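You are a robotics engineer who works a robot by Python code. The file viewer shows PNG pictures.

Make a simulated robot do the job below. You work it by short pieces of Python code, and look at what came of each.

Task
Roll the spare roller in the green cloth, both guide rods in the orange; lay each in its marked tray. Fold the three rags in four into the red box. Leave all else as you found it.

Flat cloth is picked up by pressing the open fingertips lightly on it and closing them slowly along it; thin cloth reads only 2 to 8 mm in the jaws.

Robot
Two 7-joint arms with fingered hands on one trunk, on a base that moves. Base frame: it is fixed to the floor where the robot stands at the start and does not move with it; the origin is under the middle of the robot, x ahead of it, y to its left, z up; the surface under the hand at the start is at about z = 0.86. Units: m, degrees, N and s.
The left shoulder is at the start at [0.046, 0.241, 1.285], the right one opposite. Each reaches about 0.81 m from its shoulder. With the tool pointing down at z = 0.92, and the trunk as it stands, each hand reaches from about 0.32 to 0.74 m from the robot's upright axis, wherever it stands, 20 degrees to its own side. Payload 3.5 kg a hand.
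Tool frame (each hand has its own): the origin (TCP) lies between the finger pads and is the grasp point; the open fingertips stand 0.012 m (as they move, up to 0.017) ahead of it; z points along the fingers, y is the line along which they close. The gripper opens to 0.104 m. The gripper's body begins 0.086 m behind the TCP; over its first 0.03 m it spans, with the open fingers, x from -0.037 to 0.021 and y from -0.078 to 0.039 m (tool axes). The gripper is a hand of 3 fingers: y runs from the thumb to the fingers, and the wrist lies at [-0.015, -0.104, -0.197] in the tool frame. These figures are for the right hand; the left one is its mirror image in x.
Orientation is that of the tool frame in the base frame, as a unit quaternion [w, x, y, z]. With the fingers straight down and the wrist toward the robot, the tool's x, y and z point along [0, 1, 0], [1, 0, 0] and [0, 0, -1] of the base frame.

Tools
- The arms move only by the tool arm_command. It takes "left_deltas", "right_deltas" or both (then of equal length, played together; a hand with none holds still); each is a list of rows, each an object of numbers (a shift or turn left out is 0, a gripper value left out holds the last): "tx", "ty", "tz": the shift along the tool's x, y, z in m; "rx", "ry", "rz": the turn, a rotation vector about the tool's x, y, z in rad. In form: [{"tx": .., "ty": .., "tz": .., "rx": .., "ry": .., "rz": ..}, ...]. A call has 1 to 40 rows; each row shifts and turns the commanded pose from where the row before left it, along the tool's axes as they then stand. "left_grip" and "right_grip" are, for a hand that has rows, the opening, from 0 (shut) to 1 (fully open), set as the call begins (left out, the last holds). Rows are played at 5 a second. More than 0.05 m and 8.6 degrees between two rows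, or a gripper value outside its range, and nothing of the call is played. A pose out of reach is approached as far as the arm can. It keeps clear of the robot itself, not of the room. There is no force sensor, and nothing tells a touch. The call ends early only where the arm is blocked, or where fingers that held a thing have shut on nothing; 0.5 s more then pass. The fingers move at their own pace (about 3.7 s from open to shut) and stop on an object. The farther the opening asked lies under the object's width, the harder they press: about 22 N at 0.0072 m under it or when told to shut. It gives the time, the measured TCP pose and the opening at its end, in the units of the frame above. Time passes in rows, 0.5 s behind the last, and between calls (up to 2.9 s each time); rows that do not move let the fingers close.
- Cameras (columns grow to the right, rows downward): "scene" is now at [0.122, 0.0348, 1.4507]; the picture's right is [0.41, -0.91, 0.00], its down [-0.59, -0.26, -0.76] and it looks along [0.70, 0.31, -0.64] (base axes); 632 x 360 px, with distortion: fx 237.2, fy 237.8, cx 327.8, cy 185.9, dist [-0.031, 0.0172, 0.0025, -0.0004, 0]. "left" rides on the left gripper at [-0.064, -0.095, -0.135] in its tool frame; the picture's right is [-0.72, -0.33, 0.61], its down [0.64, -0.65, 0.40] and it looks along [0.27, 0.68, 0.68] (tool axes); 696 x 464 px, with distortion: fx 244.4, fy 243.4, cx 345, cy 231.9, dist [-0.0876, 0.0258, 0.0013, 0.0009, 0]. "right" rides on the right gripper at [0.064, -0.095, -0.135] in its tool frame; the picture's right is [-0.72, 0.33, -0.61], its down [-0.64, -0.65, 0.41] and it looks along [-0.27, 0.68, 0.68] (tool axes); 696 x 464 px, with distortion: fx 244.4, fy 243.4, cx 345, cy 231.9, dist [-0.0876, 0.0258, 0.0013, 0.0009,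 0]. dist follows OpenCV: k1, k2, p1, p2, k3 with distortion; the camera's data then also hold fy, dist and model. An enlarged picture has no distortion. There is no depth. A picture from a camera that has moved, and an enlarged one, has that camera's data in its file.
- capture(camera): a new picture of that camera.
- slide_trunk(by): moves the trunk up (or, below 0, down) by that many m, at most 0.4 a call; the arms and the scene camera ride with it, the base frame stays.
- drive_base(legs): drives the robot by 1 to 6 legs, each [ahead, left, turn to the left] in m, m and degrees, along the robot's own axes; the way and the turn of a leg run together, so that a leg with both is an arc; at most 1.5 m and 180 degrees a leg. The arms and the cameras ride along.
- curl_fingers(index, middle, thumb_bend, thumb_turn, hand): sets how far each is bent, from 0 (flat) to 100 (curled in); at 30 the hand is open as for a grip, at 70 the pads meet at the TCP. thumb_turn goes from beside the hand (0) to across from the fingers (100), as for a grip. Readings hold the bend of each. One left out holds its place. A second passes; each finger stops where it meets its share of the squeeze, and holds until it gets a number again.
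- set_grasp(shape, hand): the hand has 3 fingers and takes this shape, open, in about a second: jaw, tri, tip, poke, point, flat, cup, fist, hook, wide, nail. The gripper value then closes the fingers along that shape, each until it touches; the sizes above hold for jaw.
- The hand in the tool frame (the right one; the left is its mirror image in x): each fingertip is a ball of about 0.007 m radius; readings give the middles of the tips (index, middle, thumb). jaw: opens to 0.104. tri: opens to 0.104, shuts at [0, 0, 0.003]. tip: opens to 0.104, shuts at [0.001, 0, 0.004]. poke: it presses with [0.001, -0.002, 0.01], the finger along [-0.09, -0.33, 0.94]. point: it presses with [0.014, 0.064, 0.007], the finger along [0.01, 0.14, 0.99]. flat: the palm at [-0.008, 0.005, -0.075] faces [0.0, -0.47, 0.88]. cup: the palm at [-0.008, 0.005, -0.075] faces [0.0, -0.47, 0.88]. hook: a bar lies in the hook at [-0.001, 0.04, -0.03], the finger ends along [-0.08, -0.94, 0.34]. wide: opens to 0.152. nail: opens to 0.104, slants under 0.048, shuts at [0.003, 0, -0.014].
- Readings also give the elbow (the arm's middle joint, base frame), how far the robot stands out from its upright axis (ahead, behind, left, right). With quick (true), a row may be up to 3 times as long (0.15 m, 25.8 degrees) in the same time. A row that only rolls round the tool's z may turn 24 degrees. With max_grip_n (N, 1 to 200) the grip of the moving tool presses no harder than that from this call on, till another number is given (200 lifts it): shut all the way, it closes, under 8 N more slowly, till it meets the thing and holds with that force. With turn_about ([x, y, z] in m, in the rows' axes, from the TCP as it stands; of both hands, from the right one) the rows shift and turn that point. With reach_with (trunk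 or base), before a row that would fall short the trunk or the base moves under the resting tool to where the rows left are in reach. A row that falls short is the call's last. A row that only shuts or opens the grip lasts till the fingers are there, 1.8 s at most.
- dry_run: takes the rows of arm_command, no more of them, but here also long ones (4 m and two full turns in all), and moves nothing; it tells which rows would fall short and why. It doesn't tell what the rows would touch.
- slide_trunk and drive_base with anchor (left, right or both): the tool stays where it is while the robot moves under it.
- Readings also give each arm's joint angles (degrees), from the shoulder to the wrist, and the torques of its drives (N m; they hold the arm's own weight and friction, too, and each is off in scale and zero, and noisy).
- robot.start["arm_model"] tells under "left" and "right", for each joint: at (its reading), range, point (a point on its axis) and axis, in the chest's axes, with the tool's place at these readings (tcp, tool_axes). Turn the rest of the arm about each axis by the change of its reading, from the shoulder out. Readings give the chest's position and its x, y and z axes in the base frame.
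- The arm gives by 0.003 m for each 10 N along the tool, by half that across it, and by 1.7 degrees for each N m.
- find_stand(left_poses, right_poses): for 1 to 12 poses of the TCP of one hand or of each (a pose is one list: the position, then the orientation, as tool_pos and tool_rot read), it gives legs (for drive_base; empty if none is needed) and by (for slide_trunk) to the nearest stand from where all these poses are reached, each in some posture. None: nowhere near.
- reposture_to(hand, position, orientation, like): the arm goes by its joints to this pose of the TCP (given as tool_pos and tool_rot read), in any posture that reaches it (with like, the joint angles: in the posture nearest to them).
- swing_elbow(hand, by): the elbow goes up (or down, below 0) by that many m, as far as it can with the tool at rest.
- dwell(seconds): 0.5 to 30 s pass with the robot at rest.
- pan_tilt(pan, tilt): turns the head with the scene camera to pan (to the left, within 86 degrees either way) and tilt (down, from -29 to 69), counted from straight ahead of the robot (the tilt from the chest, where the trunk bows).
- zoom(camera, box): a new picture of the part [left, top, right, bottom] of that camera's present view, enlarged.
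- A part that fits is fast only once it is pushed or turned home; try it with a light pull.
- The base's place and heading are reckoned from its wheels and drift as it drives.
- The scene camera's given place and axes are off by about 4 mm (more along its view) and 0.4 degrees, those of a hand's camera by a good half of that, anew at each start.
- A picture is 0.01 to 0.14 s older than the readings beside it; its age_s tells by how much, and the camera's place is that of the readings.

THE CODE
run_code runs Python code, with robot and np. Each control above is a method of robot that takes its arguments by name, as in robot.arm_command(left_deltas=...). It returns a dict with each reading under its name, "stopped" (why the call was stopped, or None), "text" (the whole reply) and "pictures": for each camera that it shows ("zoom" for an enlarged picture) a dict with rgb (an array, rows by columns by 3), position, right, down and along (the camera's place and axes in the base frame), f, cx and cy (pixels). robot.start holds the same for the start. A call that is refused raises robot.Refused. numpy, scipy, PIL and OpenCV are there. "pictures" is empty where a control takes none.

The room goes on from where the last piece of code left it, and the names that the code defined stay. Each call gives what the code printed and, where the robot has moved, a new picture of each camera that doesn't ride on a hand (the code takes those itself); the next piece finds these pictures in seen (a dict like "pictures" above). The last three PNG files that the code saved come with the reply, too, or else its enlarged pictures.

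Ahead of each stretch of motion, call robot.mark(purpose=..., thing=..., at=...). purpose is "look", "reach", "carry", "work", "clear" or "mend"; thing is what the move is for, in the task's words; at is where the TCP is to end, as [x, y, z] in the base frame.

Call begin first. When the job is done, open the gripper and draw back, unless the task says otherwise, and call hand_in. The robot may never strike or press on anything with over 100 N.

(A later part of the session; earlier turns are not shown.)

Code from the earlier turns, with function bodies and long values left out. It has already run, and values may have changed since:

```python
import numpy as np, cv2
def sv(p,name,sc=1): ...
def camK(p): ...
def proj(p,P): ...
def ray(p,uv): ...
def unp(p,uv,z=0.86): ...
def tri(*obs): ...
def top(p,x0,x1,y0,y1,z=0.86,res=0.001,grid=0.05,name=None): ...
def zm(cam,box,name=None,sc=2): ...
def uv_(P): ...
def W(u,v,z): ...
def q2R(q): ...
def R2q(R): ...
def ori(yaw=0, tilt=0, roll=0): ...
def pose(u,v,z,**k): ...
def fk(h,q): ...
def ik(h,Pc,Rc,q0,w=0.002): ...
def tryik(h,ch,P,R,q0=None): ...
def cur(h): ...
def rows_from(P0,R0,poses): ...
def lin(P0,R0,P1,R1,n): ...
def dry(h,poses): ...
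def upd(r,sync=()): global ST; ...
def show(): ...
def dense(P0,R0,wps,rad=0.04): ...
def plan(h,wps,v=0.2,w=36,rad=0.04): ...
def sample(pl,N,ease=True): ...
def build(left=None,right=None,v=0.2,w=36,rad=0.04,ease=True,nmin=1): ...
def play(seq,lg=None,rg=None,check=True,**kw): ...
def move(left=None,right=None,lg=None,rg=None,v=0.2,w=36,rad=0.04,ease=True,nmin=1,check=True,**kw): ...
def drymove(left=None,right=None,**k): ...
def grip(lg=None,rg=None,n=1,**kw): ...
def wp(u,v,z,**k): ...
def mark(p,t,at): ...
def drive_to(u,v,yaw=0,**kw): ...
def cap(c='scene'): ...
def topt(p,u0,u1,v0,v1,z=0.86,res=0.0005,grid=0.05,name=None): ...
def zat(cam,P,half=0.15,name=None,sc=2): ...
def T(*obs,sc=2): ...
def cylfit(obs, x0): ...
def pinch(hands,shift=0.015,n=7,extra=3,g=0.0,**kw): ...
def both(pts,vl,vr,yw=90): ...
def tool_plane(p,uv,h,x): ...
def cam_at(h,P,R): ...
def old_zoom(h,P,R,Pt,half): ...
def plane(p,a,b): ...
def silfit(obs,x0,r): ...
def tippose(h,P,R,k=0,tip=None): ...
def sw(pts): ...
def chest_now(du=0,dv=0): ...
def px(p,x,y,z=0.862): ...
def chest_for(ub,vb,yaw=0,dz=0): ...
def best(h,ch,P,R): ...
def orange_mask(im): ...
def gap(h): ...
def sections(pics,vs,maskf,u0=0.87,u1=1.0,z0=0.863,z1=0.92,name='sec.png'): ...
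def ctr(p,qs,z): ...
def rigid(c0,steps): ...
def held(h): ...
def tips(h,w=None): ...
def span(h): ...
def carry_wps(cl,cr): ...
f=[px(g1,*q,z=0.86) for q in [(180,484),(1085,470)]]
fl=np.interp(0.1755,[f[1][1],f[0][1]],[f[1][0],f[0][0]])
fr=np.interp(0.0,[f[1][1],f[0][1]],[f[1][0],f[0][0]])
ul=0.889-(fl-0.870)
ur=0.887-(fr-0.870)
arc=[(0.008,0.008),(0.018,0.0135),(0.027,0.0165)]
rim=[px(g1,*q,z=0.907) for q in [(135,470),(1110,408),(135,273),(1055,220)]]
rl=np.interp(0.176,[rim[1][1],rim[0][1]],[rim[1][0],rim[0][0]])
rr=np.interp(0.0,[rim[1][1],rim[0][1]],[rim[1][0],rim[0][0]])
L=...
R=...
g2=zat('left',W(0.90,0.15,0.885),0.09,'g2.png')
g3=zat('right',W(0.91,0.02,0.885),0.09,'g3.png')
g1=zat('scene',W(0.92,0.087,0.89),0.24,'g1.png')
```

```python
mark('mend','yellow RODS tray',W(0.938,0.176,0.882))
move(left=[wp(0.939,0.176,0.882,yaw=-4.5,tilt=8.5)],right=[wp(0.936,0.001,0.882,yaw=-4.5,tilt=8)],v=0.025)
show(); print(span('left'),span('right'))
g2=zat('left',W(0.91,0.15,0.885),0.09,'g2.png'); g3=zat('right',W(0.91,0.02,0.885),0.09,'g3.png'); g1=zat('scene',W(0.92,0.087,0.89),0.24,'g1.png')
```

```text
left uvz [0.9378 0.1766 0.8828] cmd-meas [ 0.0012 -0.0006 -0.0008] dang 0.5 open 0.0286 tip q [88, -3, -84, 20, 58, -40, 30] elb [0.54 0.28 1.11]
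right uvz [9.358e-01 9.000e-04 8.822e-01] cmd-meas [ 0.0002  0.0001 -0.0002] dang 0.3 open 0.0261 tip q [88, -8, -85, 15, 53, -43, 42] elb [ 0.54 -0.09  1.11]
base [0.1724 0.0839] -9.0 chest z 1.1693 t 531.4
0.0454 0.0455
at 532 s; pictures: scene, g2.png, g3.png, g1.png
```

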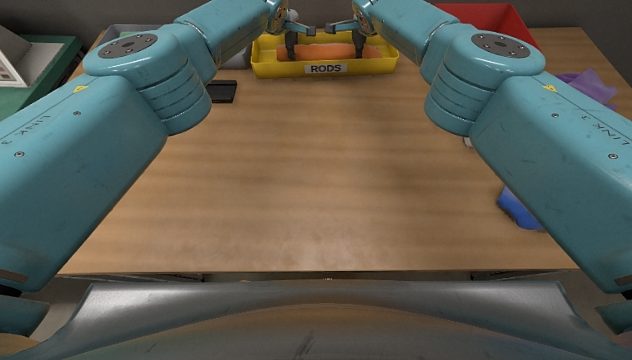

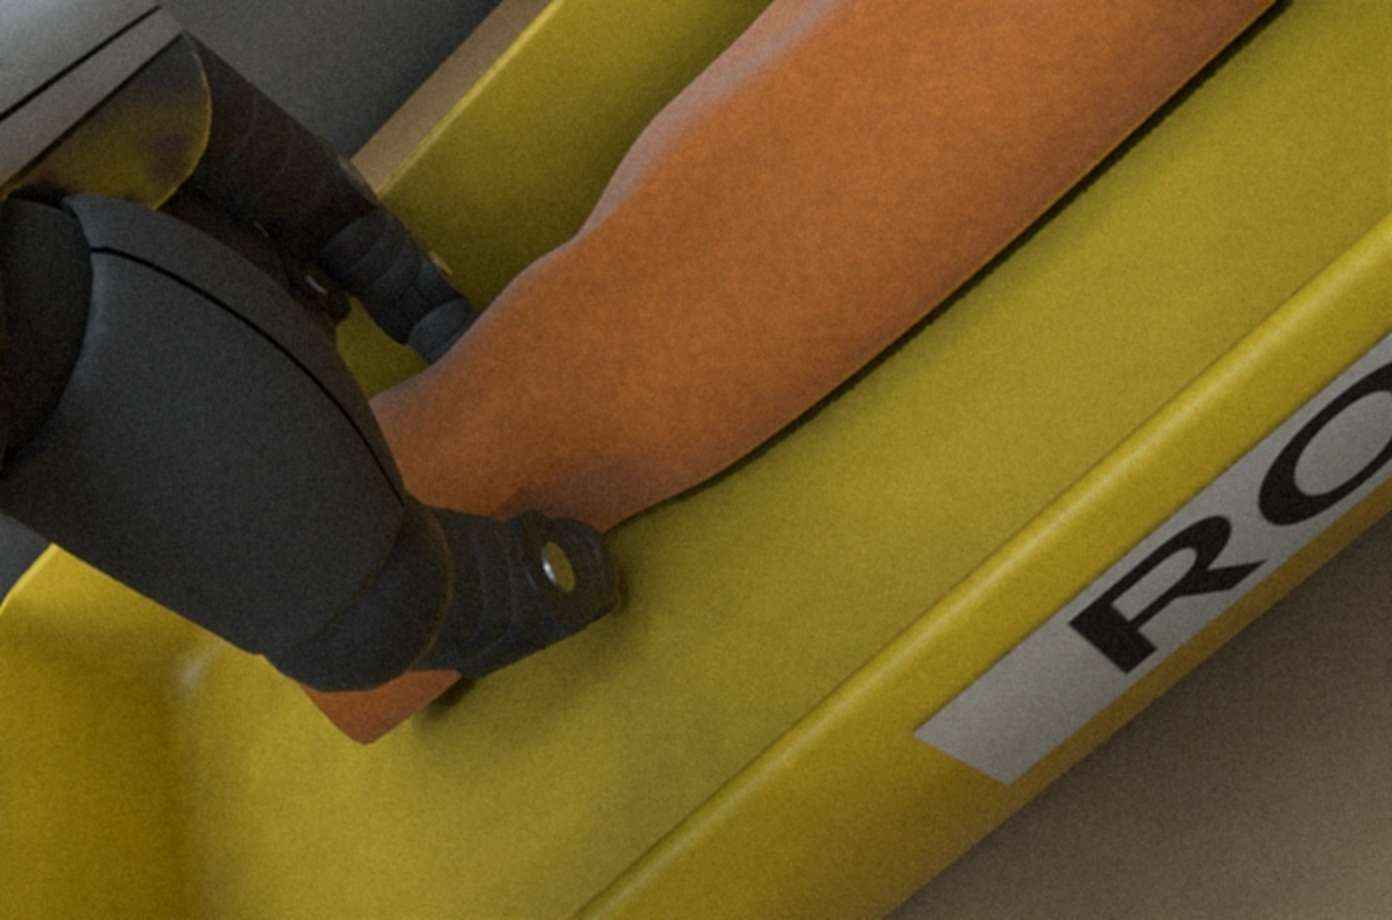

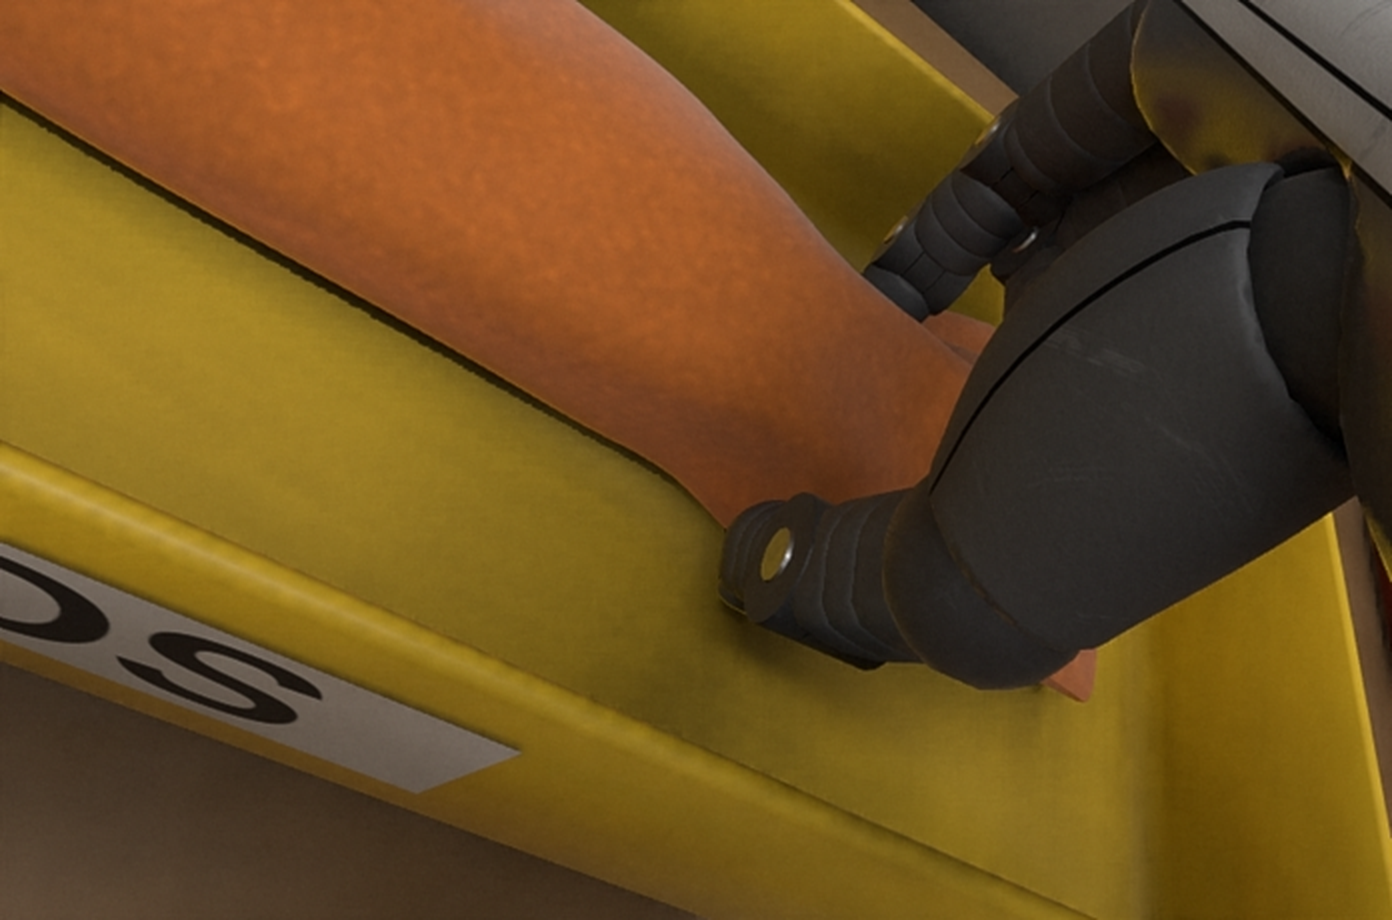

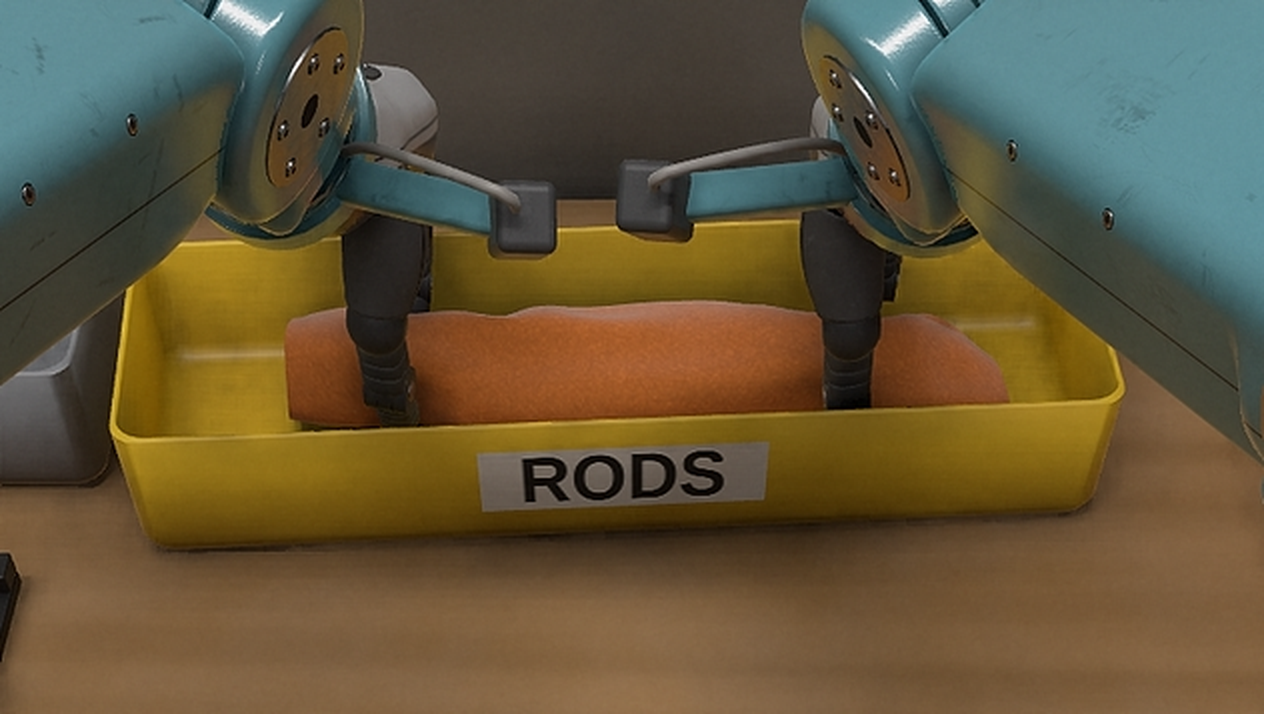

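```python
mark('clear','guide rods rolled in the orange cloth',W(0.88,0.19,0.97))
move(left=[wp(0.935,0.176,0.8825,yaw=-4.5,tilt=8.5)],right=[wp(0.933,0.001,0.8825,yaw=-4.5,tilt=8)],lg=0.42,rg=0.42,v=0.01,nmin=3,max_grip_n=200)
print(span('left'),span('right'))
move(left=[wp(0.932,0.176,0.905,yaw=-4.5,tilt=9),wp(0.922,0.177,0.945,yaw=-5,tilt=10),wp(0.87,0.20,0.965,yaw=-15,tilt=5)],
     right=[wp(0.930,0.001,0.905,yaw=-4.5,tilt=9),wp(0.920,0.0,0.945,yaw=-2,tilt=10),wp(0.87,-0.03,0.965,yaw=15,tilt=5)],v=0.08,rad=0.015)
show()
g2=zat('left',W(0.93,0.15,0.875),0.11,'g2.png'); g3=zat('right',W(0.93,0.02,0.875),0.11,'g3.png'); g1=zat('scene',W(0.92,0.087,0.89),0.24,'g1.png')
```

```text
0.0594 0.0589
left uvz [0.8691 0.2    0.9663] cmd-meas [ 0.0009  0.     -0.0013] dang 0.4 open 0.0445 tip q [96, 23, -86, 68, 62, -56, 37] elb [0.54 0.42 1.15]
right uvz [ 0.87   -0.0303  0.965 ] cmd-meas [0.     0.0003 0.    ] dang 0.3 open 0.043 tip q [95, 24, -86, 68, 62, -55, 37] elb [ 0.54 -0.25  1.15]
base [0.1724 0.0839] -9.0 chest z 1.17 t 536.1
at 536 s; pictures: scene, g2.png, g3.png, g1.png
```

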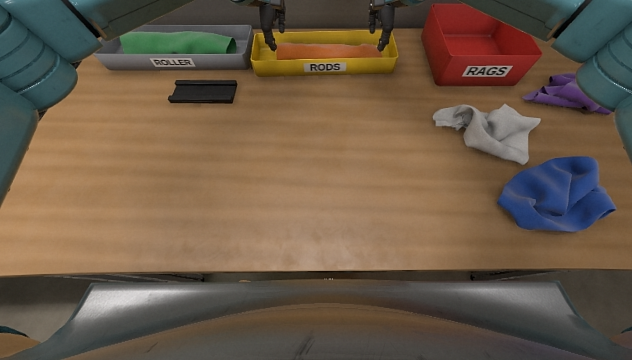

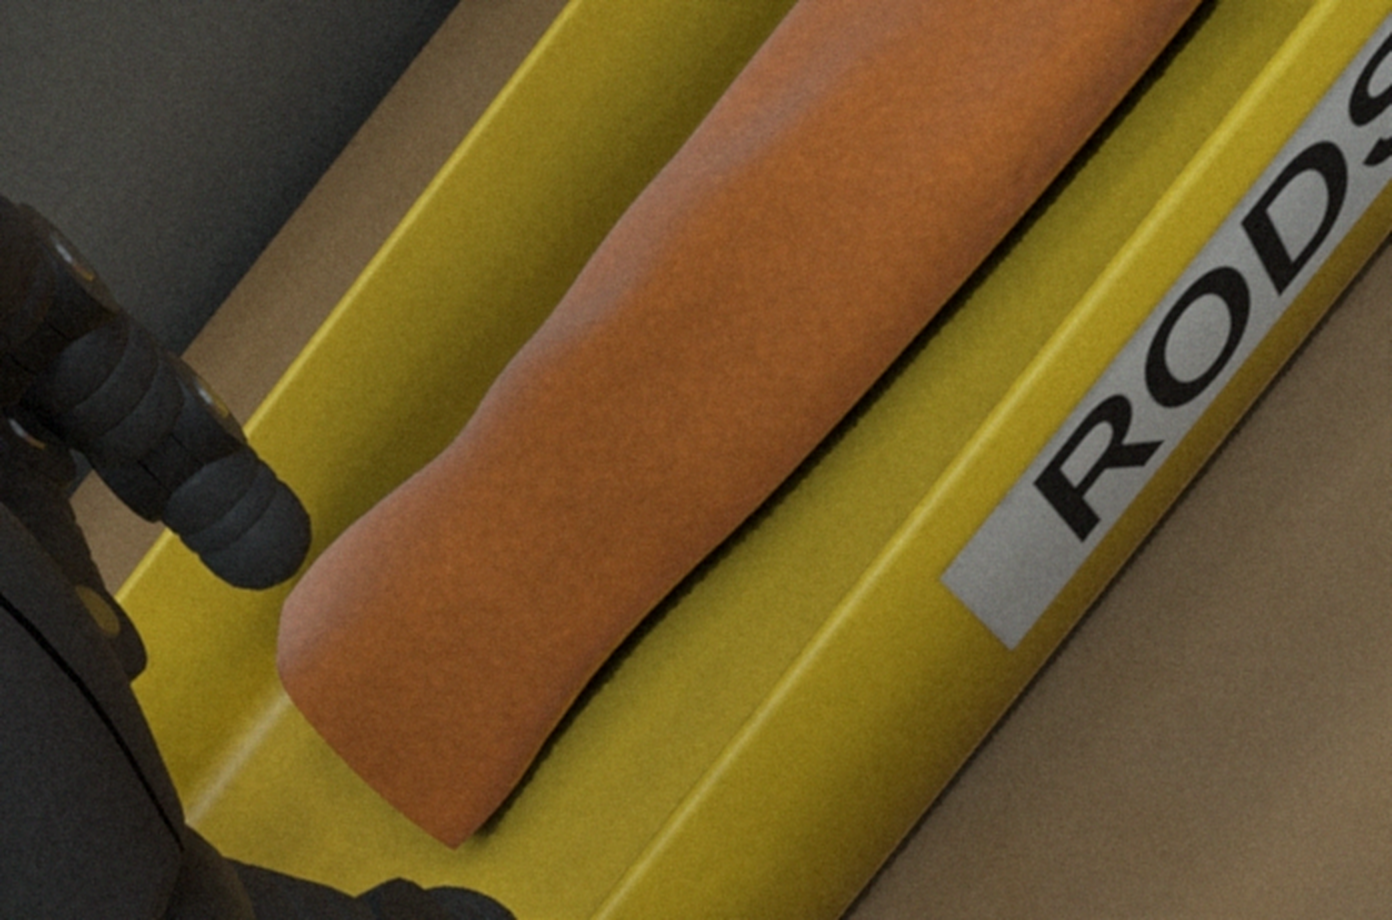

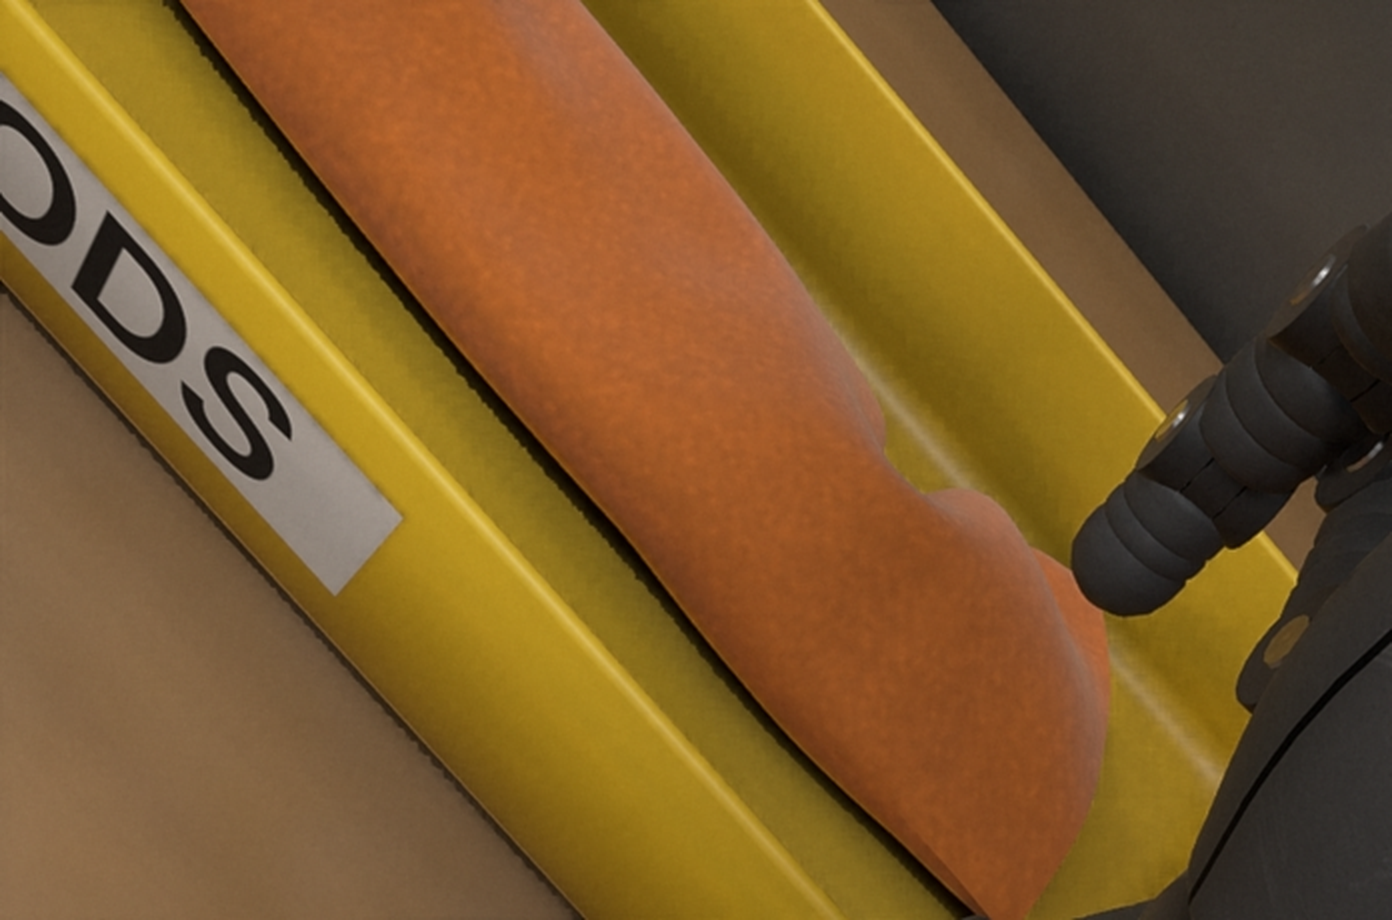

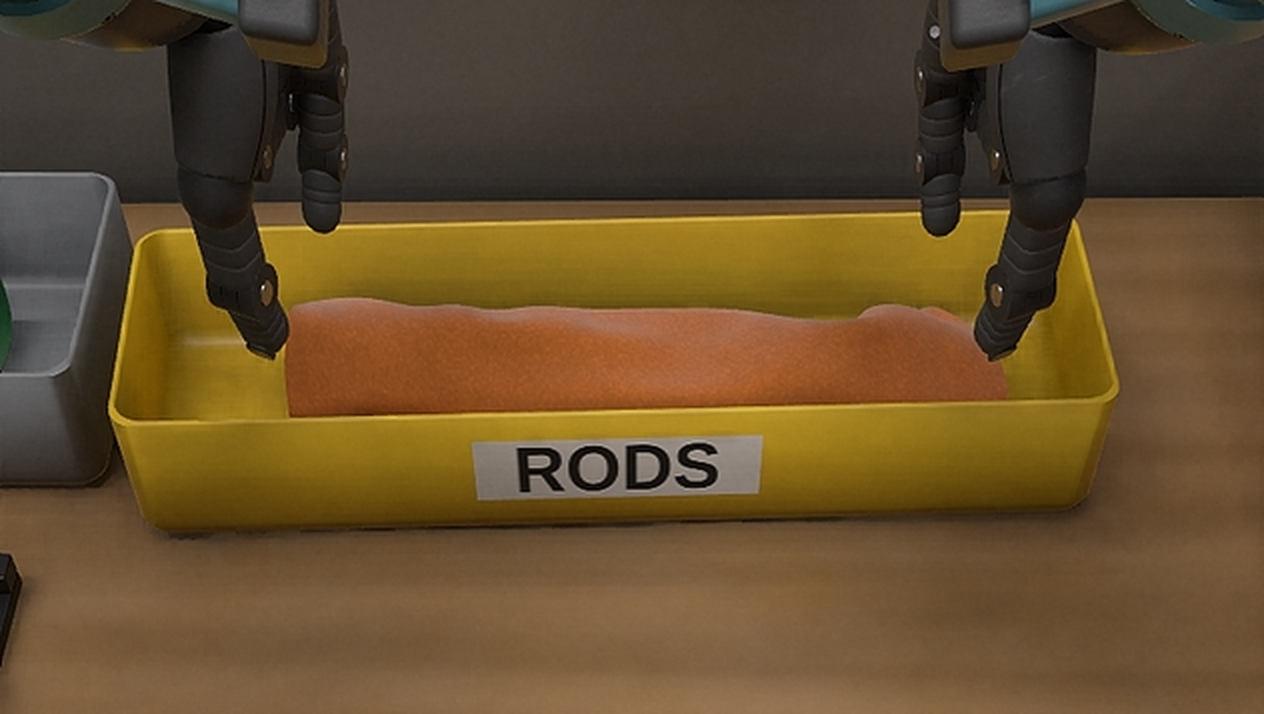

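```python
w1=zat('scene',W(0.68,-0.31,0.875),0.17,'w1.png')
b1=zat('scene',W(0.52,-0.37,0.88),0.17,'b1.png')
p1=zat('scene',W(0.80,-0.53,0.875),0.17,'p1.png')
```

```text
at 536 s; pictures: w1.png, b1.png, p1.png
```

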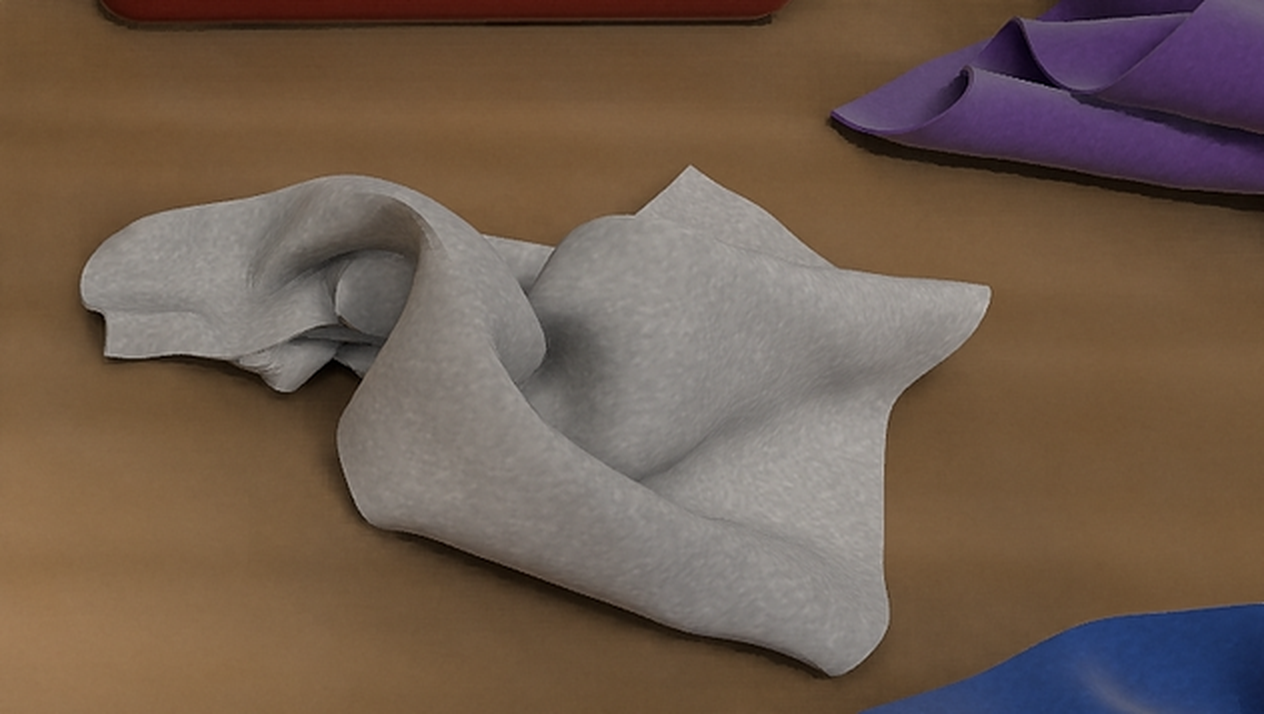

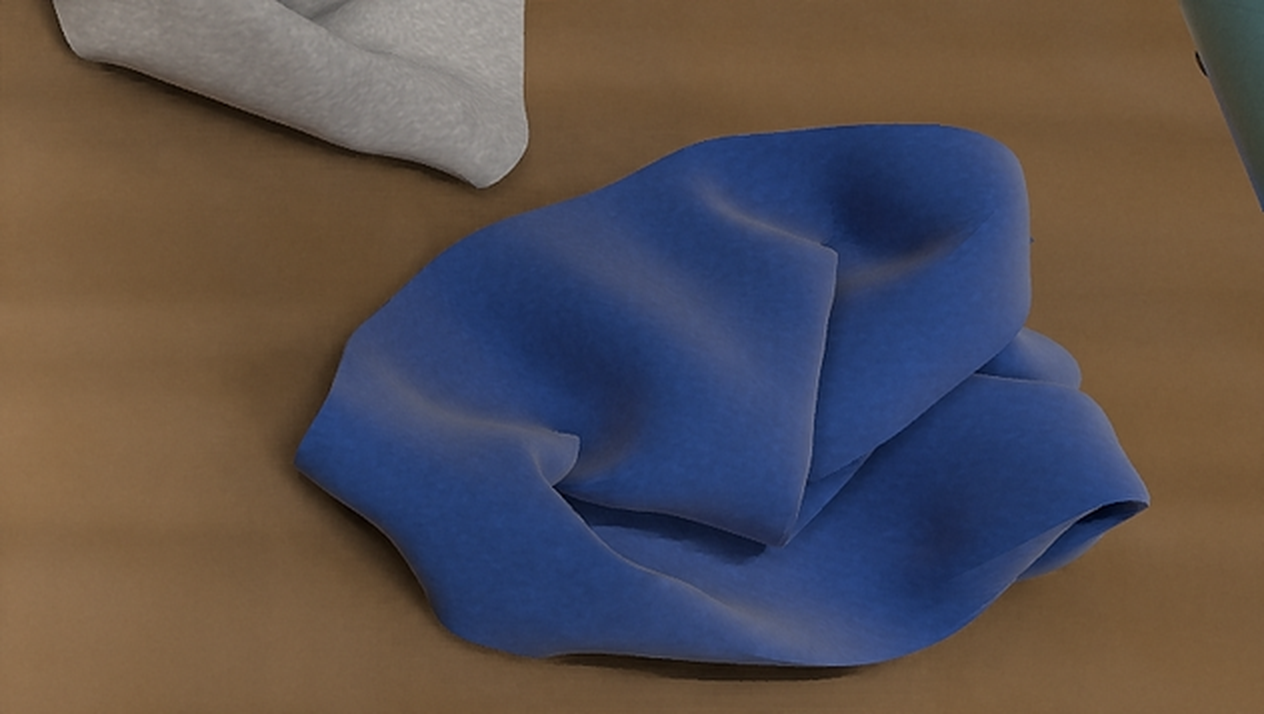

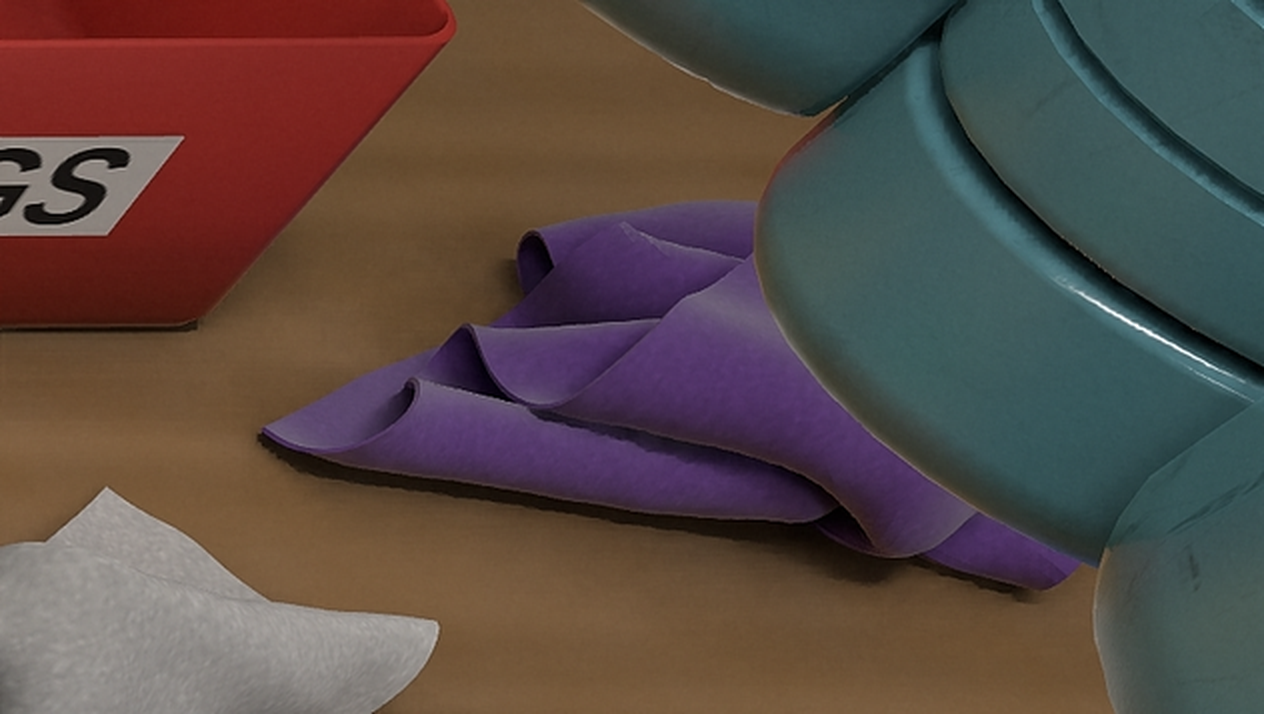

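```python
r1=zat('scene',W(0.93,-0.31,0.91),0.2,'r1.png')
for q in [(105,357),(103,315),(240,360),(340,325),(690,166),(635,215),(835,268),(988,290),(840,675),(370,522)]:
    print(q,np.round(px(w1,*q,z=0.863),3))
ps=cap('scene'); topt(ps,0.38,1.08,-0.72,0.0,z=0.865,res=0.0008,name='t.png')
```

```text
(105, 357) [ 0.691 -0.169  0.863]
(103, 315) [ 0.707 -0.171  0.863]
(240, 360) [ 0.69  -0.207  0.863]
(340, 325) [ 0.703 -0.239  0.863]
(690, 166) [ 0.765 -0.36   0.863]
(635, 215) [ 0.745 -0.337  0.863]
(835, 268) [ 0.725 -0.389  0.863]
(988, 290) [ 0.716 -0.43   0.863]
(840, 675) [ 0.586 -0.34   0.863]
(370, 522) [ 0.634 -0.23   0.863]
at 536 s; pictures: r1.png, t.png
```

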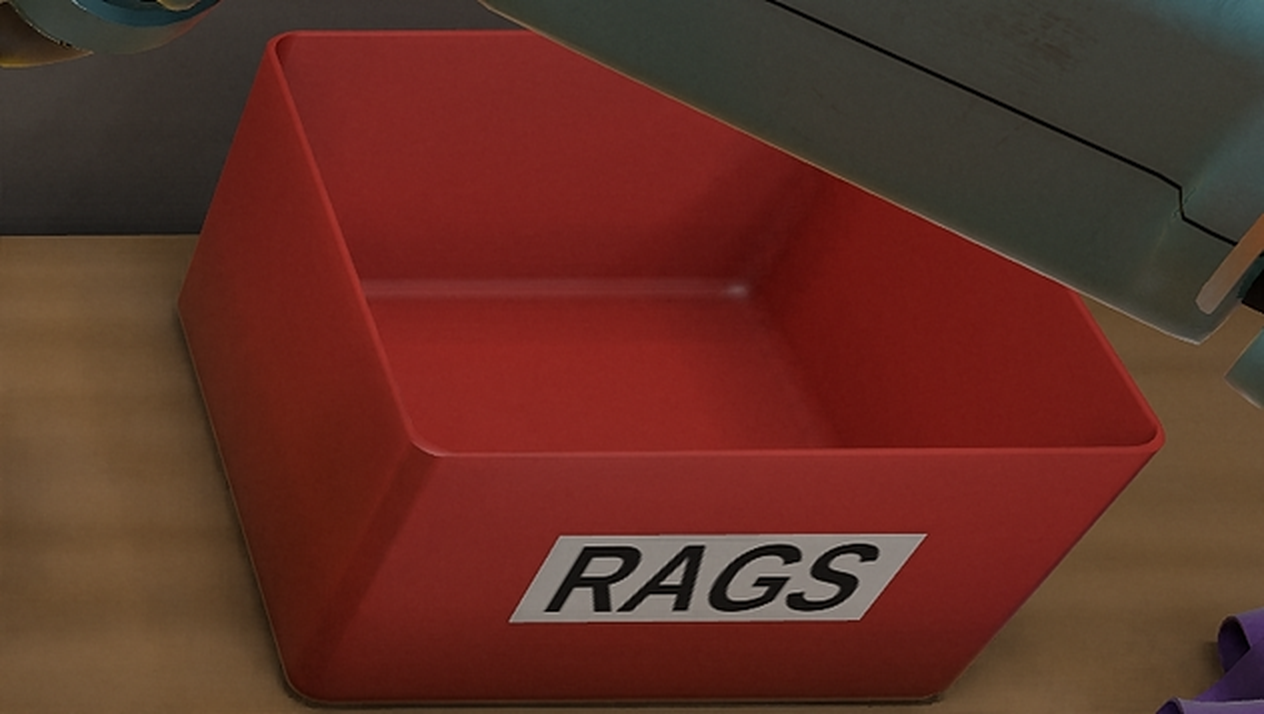

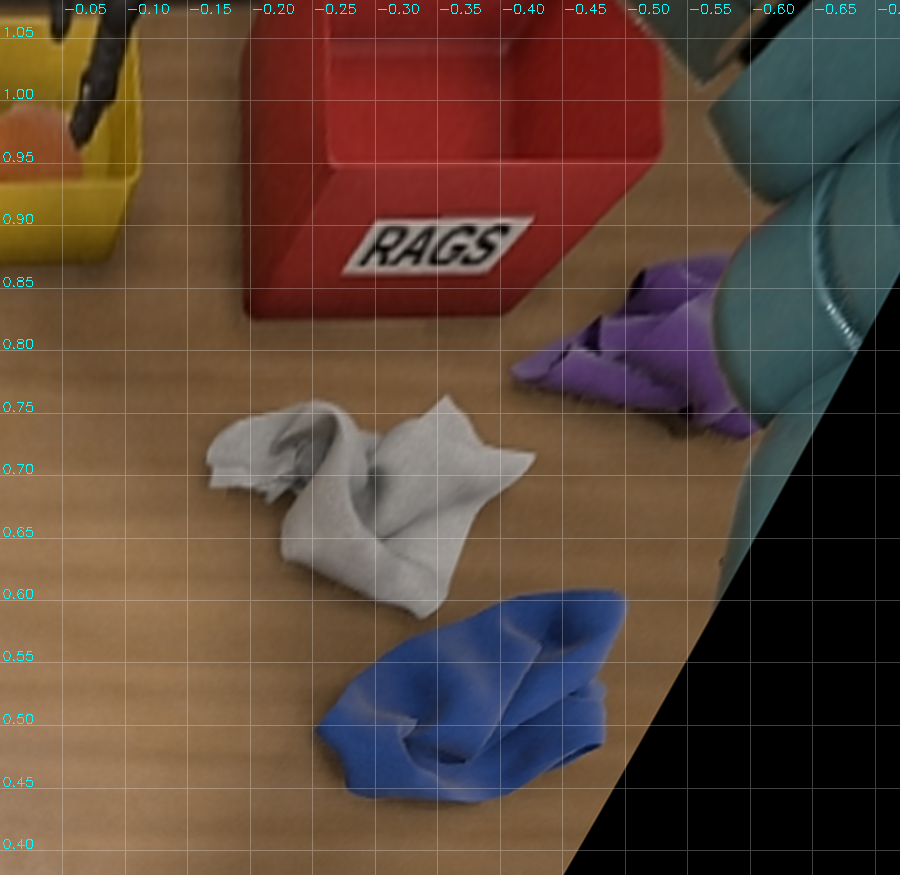

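```python
for z in (0.95,0.955,0.96):
    print(z,[np.round(px(r1,*q,z=z)[:2],3).tolist() for q in [(425,452),(1160,442),(275,36)]])
print([np.round(px(r1,*q,z=0.86)[:2],3).tolist() for q in [(300,700),(935,697),(182,308)]])
mark('reach','white rag',W(0.70,-0.19,0.93))
move(left=[wp(0.78,0.17,0.975,yaw=-45),wp(0.70,0.10,0.97,yaw=-75)],right=[wp(0.78,-0.06,0.975,yaw=45),wp(0.74,-0.085,0.97,yaw=75)],v=0.18,w=40)
upd(robot.set_grasp(shape='jaw',hand='left')); upd(robot.set_grasp(shape='jaw',hand='right'))
r=robot.drive_base(legs=[[-0.005,-0.28,0]]); upd(r,sync=('left','right')); print(r['stopped'])
show()
move(left=[wp(0.695,-0.175,0.925,yaw=-85)],right=[wp(0.74,-0.365,0.925,yaw=85)],lg=0.35,rg=0.35,v=0.05,nmin=9)
show()
w1=zat('scene',W(0.69,-0.29,0.875),0.19,'w1.png')
w2=zat('left',W(0.70,-0.21,0.87),0.08,'w2.png')
w3=zat('right',W(0.72,-0.34,0.87),0.09,'w3.png')
```

```text
0.95 [[0.825, -0.197], [0.83, -0.408], [1.037, -0.196]]
0.955 [[0.818, -0.193], [0.822, -0.4], [1.026, -0.192]]
0.96 [[0.811, -0.189], [0.815, -0.394], [1.016, -0.188]]
[[0.83, -0.2], [0.832, -0.409], [1.037, -0.197]]
None
left uvz [ 0.6947 -0.1787  0.971 ] cmd-meas [0. 0. 0.] dang 0.0 open 0.0966 jaw q [93, 26, -81, 89, 94, -60, -15] elb [0.52 0.16 1.14]
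right uvz [ 0.7359 -0.3633  0.9701] cmd-meas [0. 0. 0.] dang 0.0 open 0.1027 jaw q [91, 42, -77, 81, 106, -67, -41] elb [ 0.49 -0.62  1.14]
base [ 0.1714 -0.194 ] -8.3 chest z 1.1707 t 542.8
left uvz [ 0.6952 -0.1746  0.9244] cmd-meas [-0.0002 -0.0004  0.0006] dang 0.3 open 0.0357 jaw q [87, 24, -80, 82, 98, -61, -33] elb [0.52 0.15 1.11]
right uvz [ 0.7401 -0.3651  0.9252] cmd-meas [-0.0001  0.0001 -0.0002] dang 0.3 open 0.0365 jaw q [86, 38, -76, 72, 109, -70, -56] elb [ 0.5  -0.6   1.12]
base [ 0.1713 -0.1944] -8.3 chest z 1.1707 t 545.6
at 546 s; pictures: scene, w1.png, w2.png, w3.png
```

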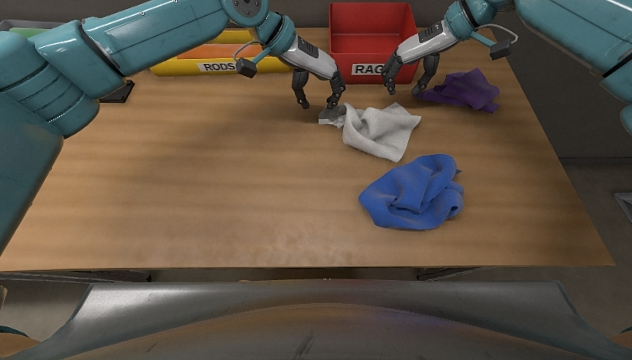

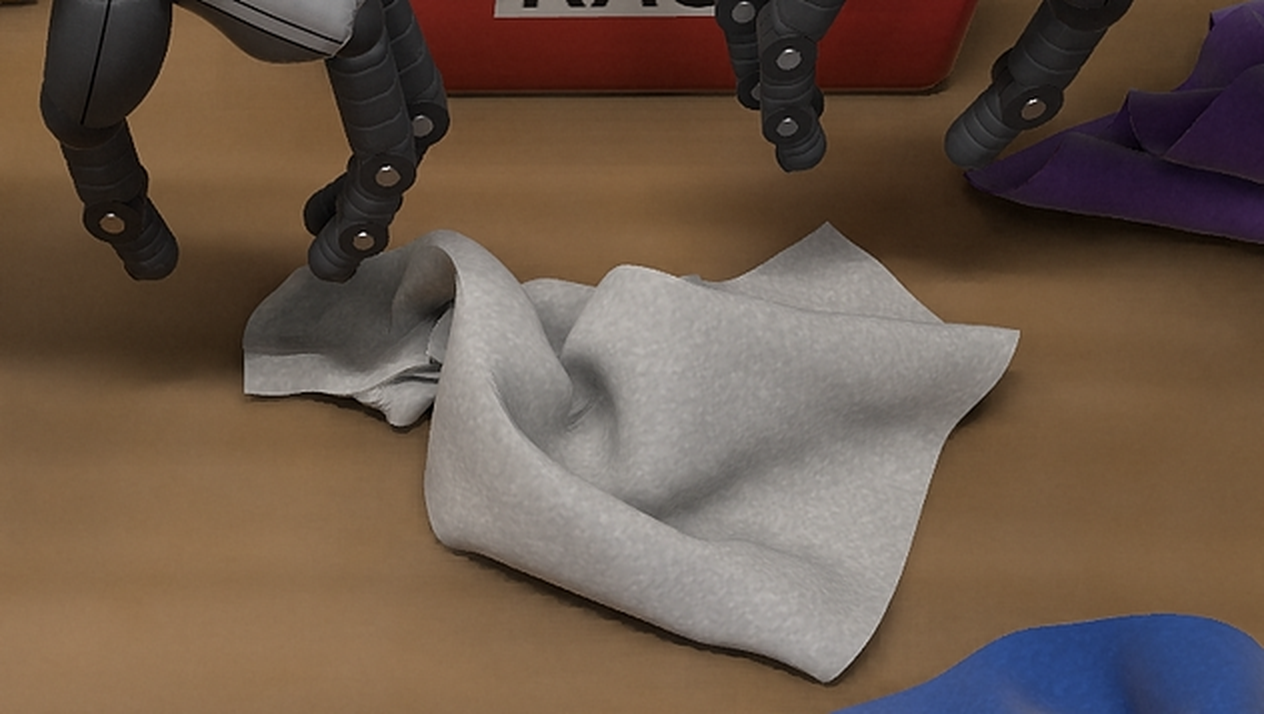

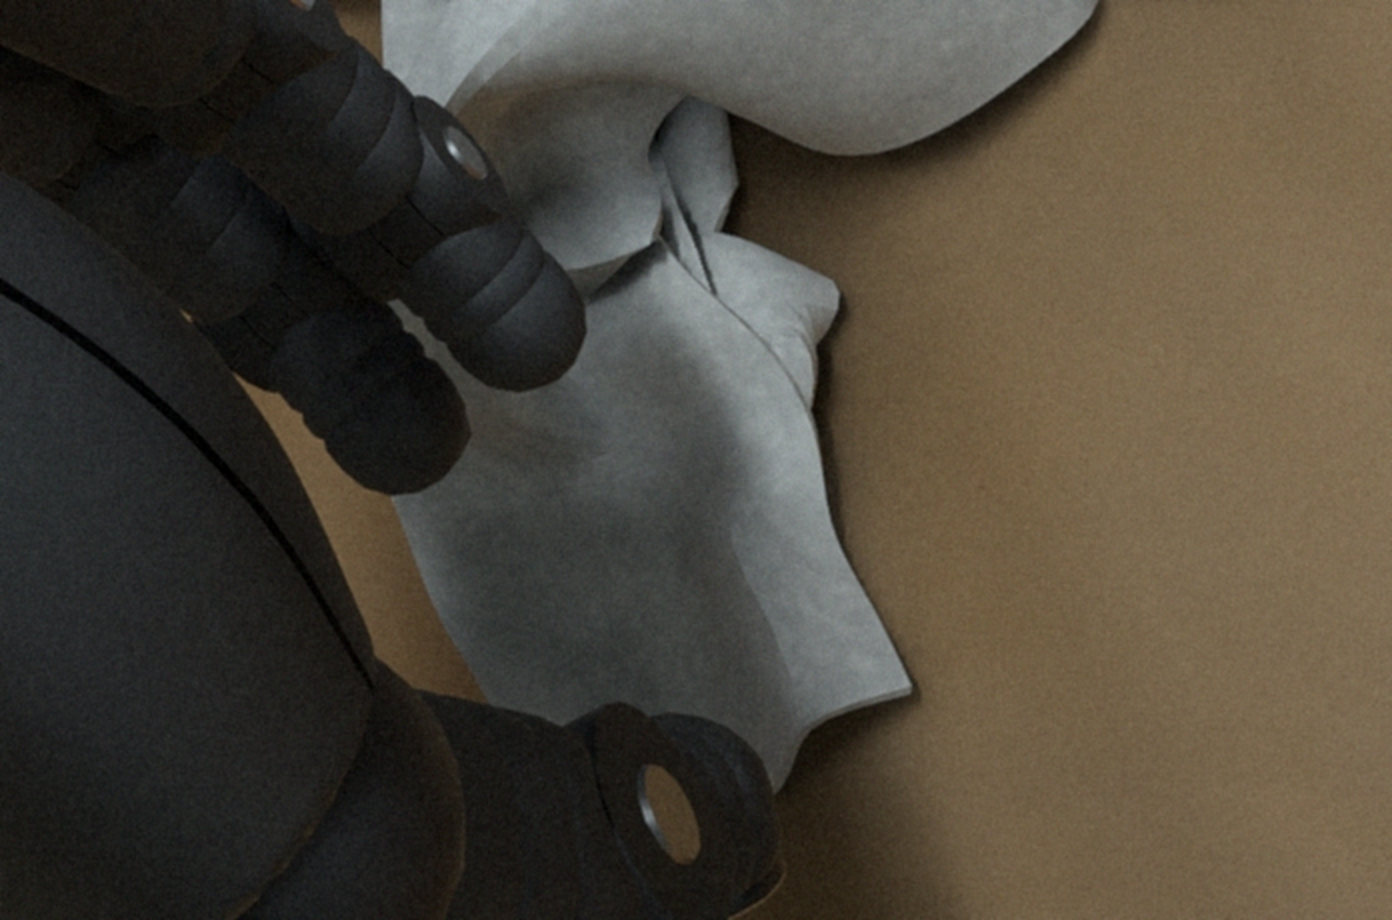

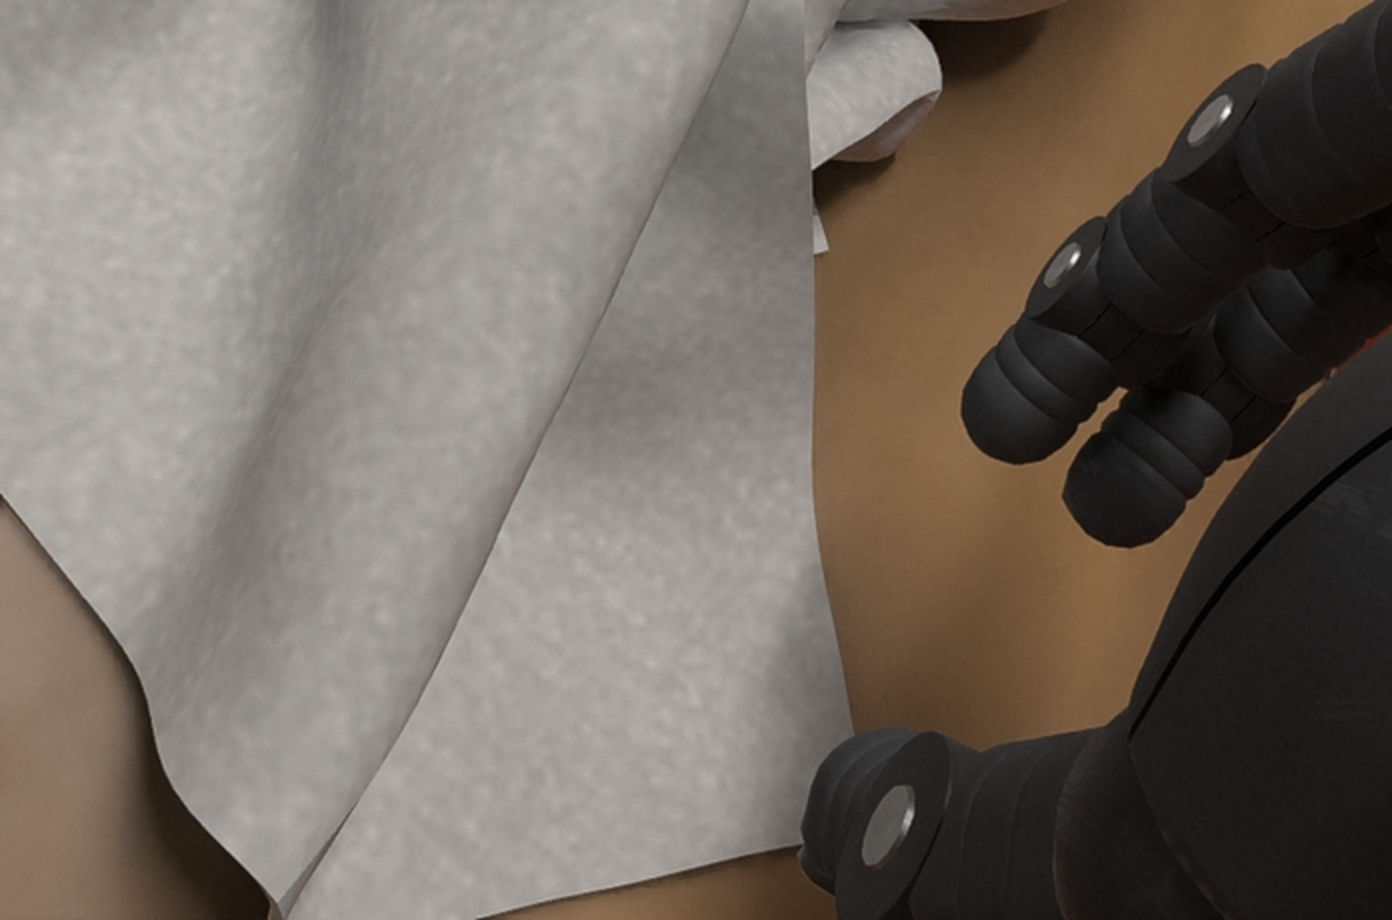

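```python
for q in [(828,222),(735,280),(940,322),(245,393),(355,400)]:
    print(q,np.round(px(w1,*q,z=0.862),4))
for q in [(812,300),(812,490),(852,728),(480,917),(800,846),(827,250)]:
    print('r',q,np.round(px(w3,*q,z=0.862),4))
T((w1,(700,275)),(w3,(827,250)))
T((w1,(245,393)),(w2,(912,690)))
for q in [(600,320),(500,540),(400,735)]:
    print('ridge',q,[np.round(px(w3,*q,z=z)[:2],3).tolist() for z in (0.87,0.88,0.89)])
print([np.round(px(w1,800,308,z=z)[:2],3).tolist() for z in (0.87,0.88,0.89)])
b1=zat('scene',W(0.52,-0.37,0.88),0.16,'b1.png')
b3=zat('right',W(0.52,-0.37,0.88),0.16,'b3.png')
b2=zat('left',W(0.52,-0.37,0.88),0.16,'b2.png')
```

```text
(828, 222) [ 0.7645 -0.363   0.862 ]
(735, 280) [ 0.7387 -0.3295  0.862 ]
(940, 322) [ 0.7212 -0.394   0.862 ]
(245, 393) [ 0.6904 -0.1702  0.862 ]
(355, 400) [ 0.6879 -0.205   0.862 ]
r (812, 300) [ 0.7244 -0.3036  0.862 ]
r (812, 490) [ 0.7373 -0.3319  0.862 ]
r (852, 728) [ 0.7571 -0.3601  0.862 ]
r (480, 917) [ 0.7219 -0.4031  0.862 ]
r (800, 846) [ 0.7562 -0.3779  0.862 ]
r (827, 250) [ 0.723  -0.2938  0.862 ]
[ 0.7171 -0.3119  0.8854] [0.0008, 0.0008]
[ 0.6871 -0.1713  0.8675] [0.0014, 0.0014]
ridge (600, 320) [[0.697, -0.333], [0.695, -0.339], [0.694, -0.346]]
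ridge (500, 540) [[0.7, -0.367], [0.699, -0.371], [0.697, -0.376]]
ridge (400, 735) [[0.702, -0.392], [0.7, -0.396], [0.698, -0.399]]
[[0.719, -0.347], [0.71, -0.343], [0.7, -0.34]]
at 546 s; pictures: b1.png, b3.png, b2.png
```

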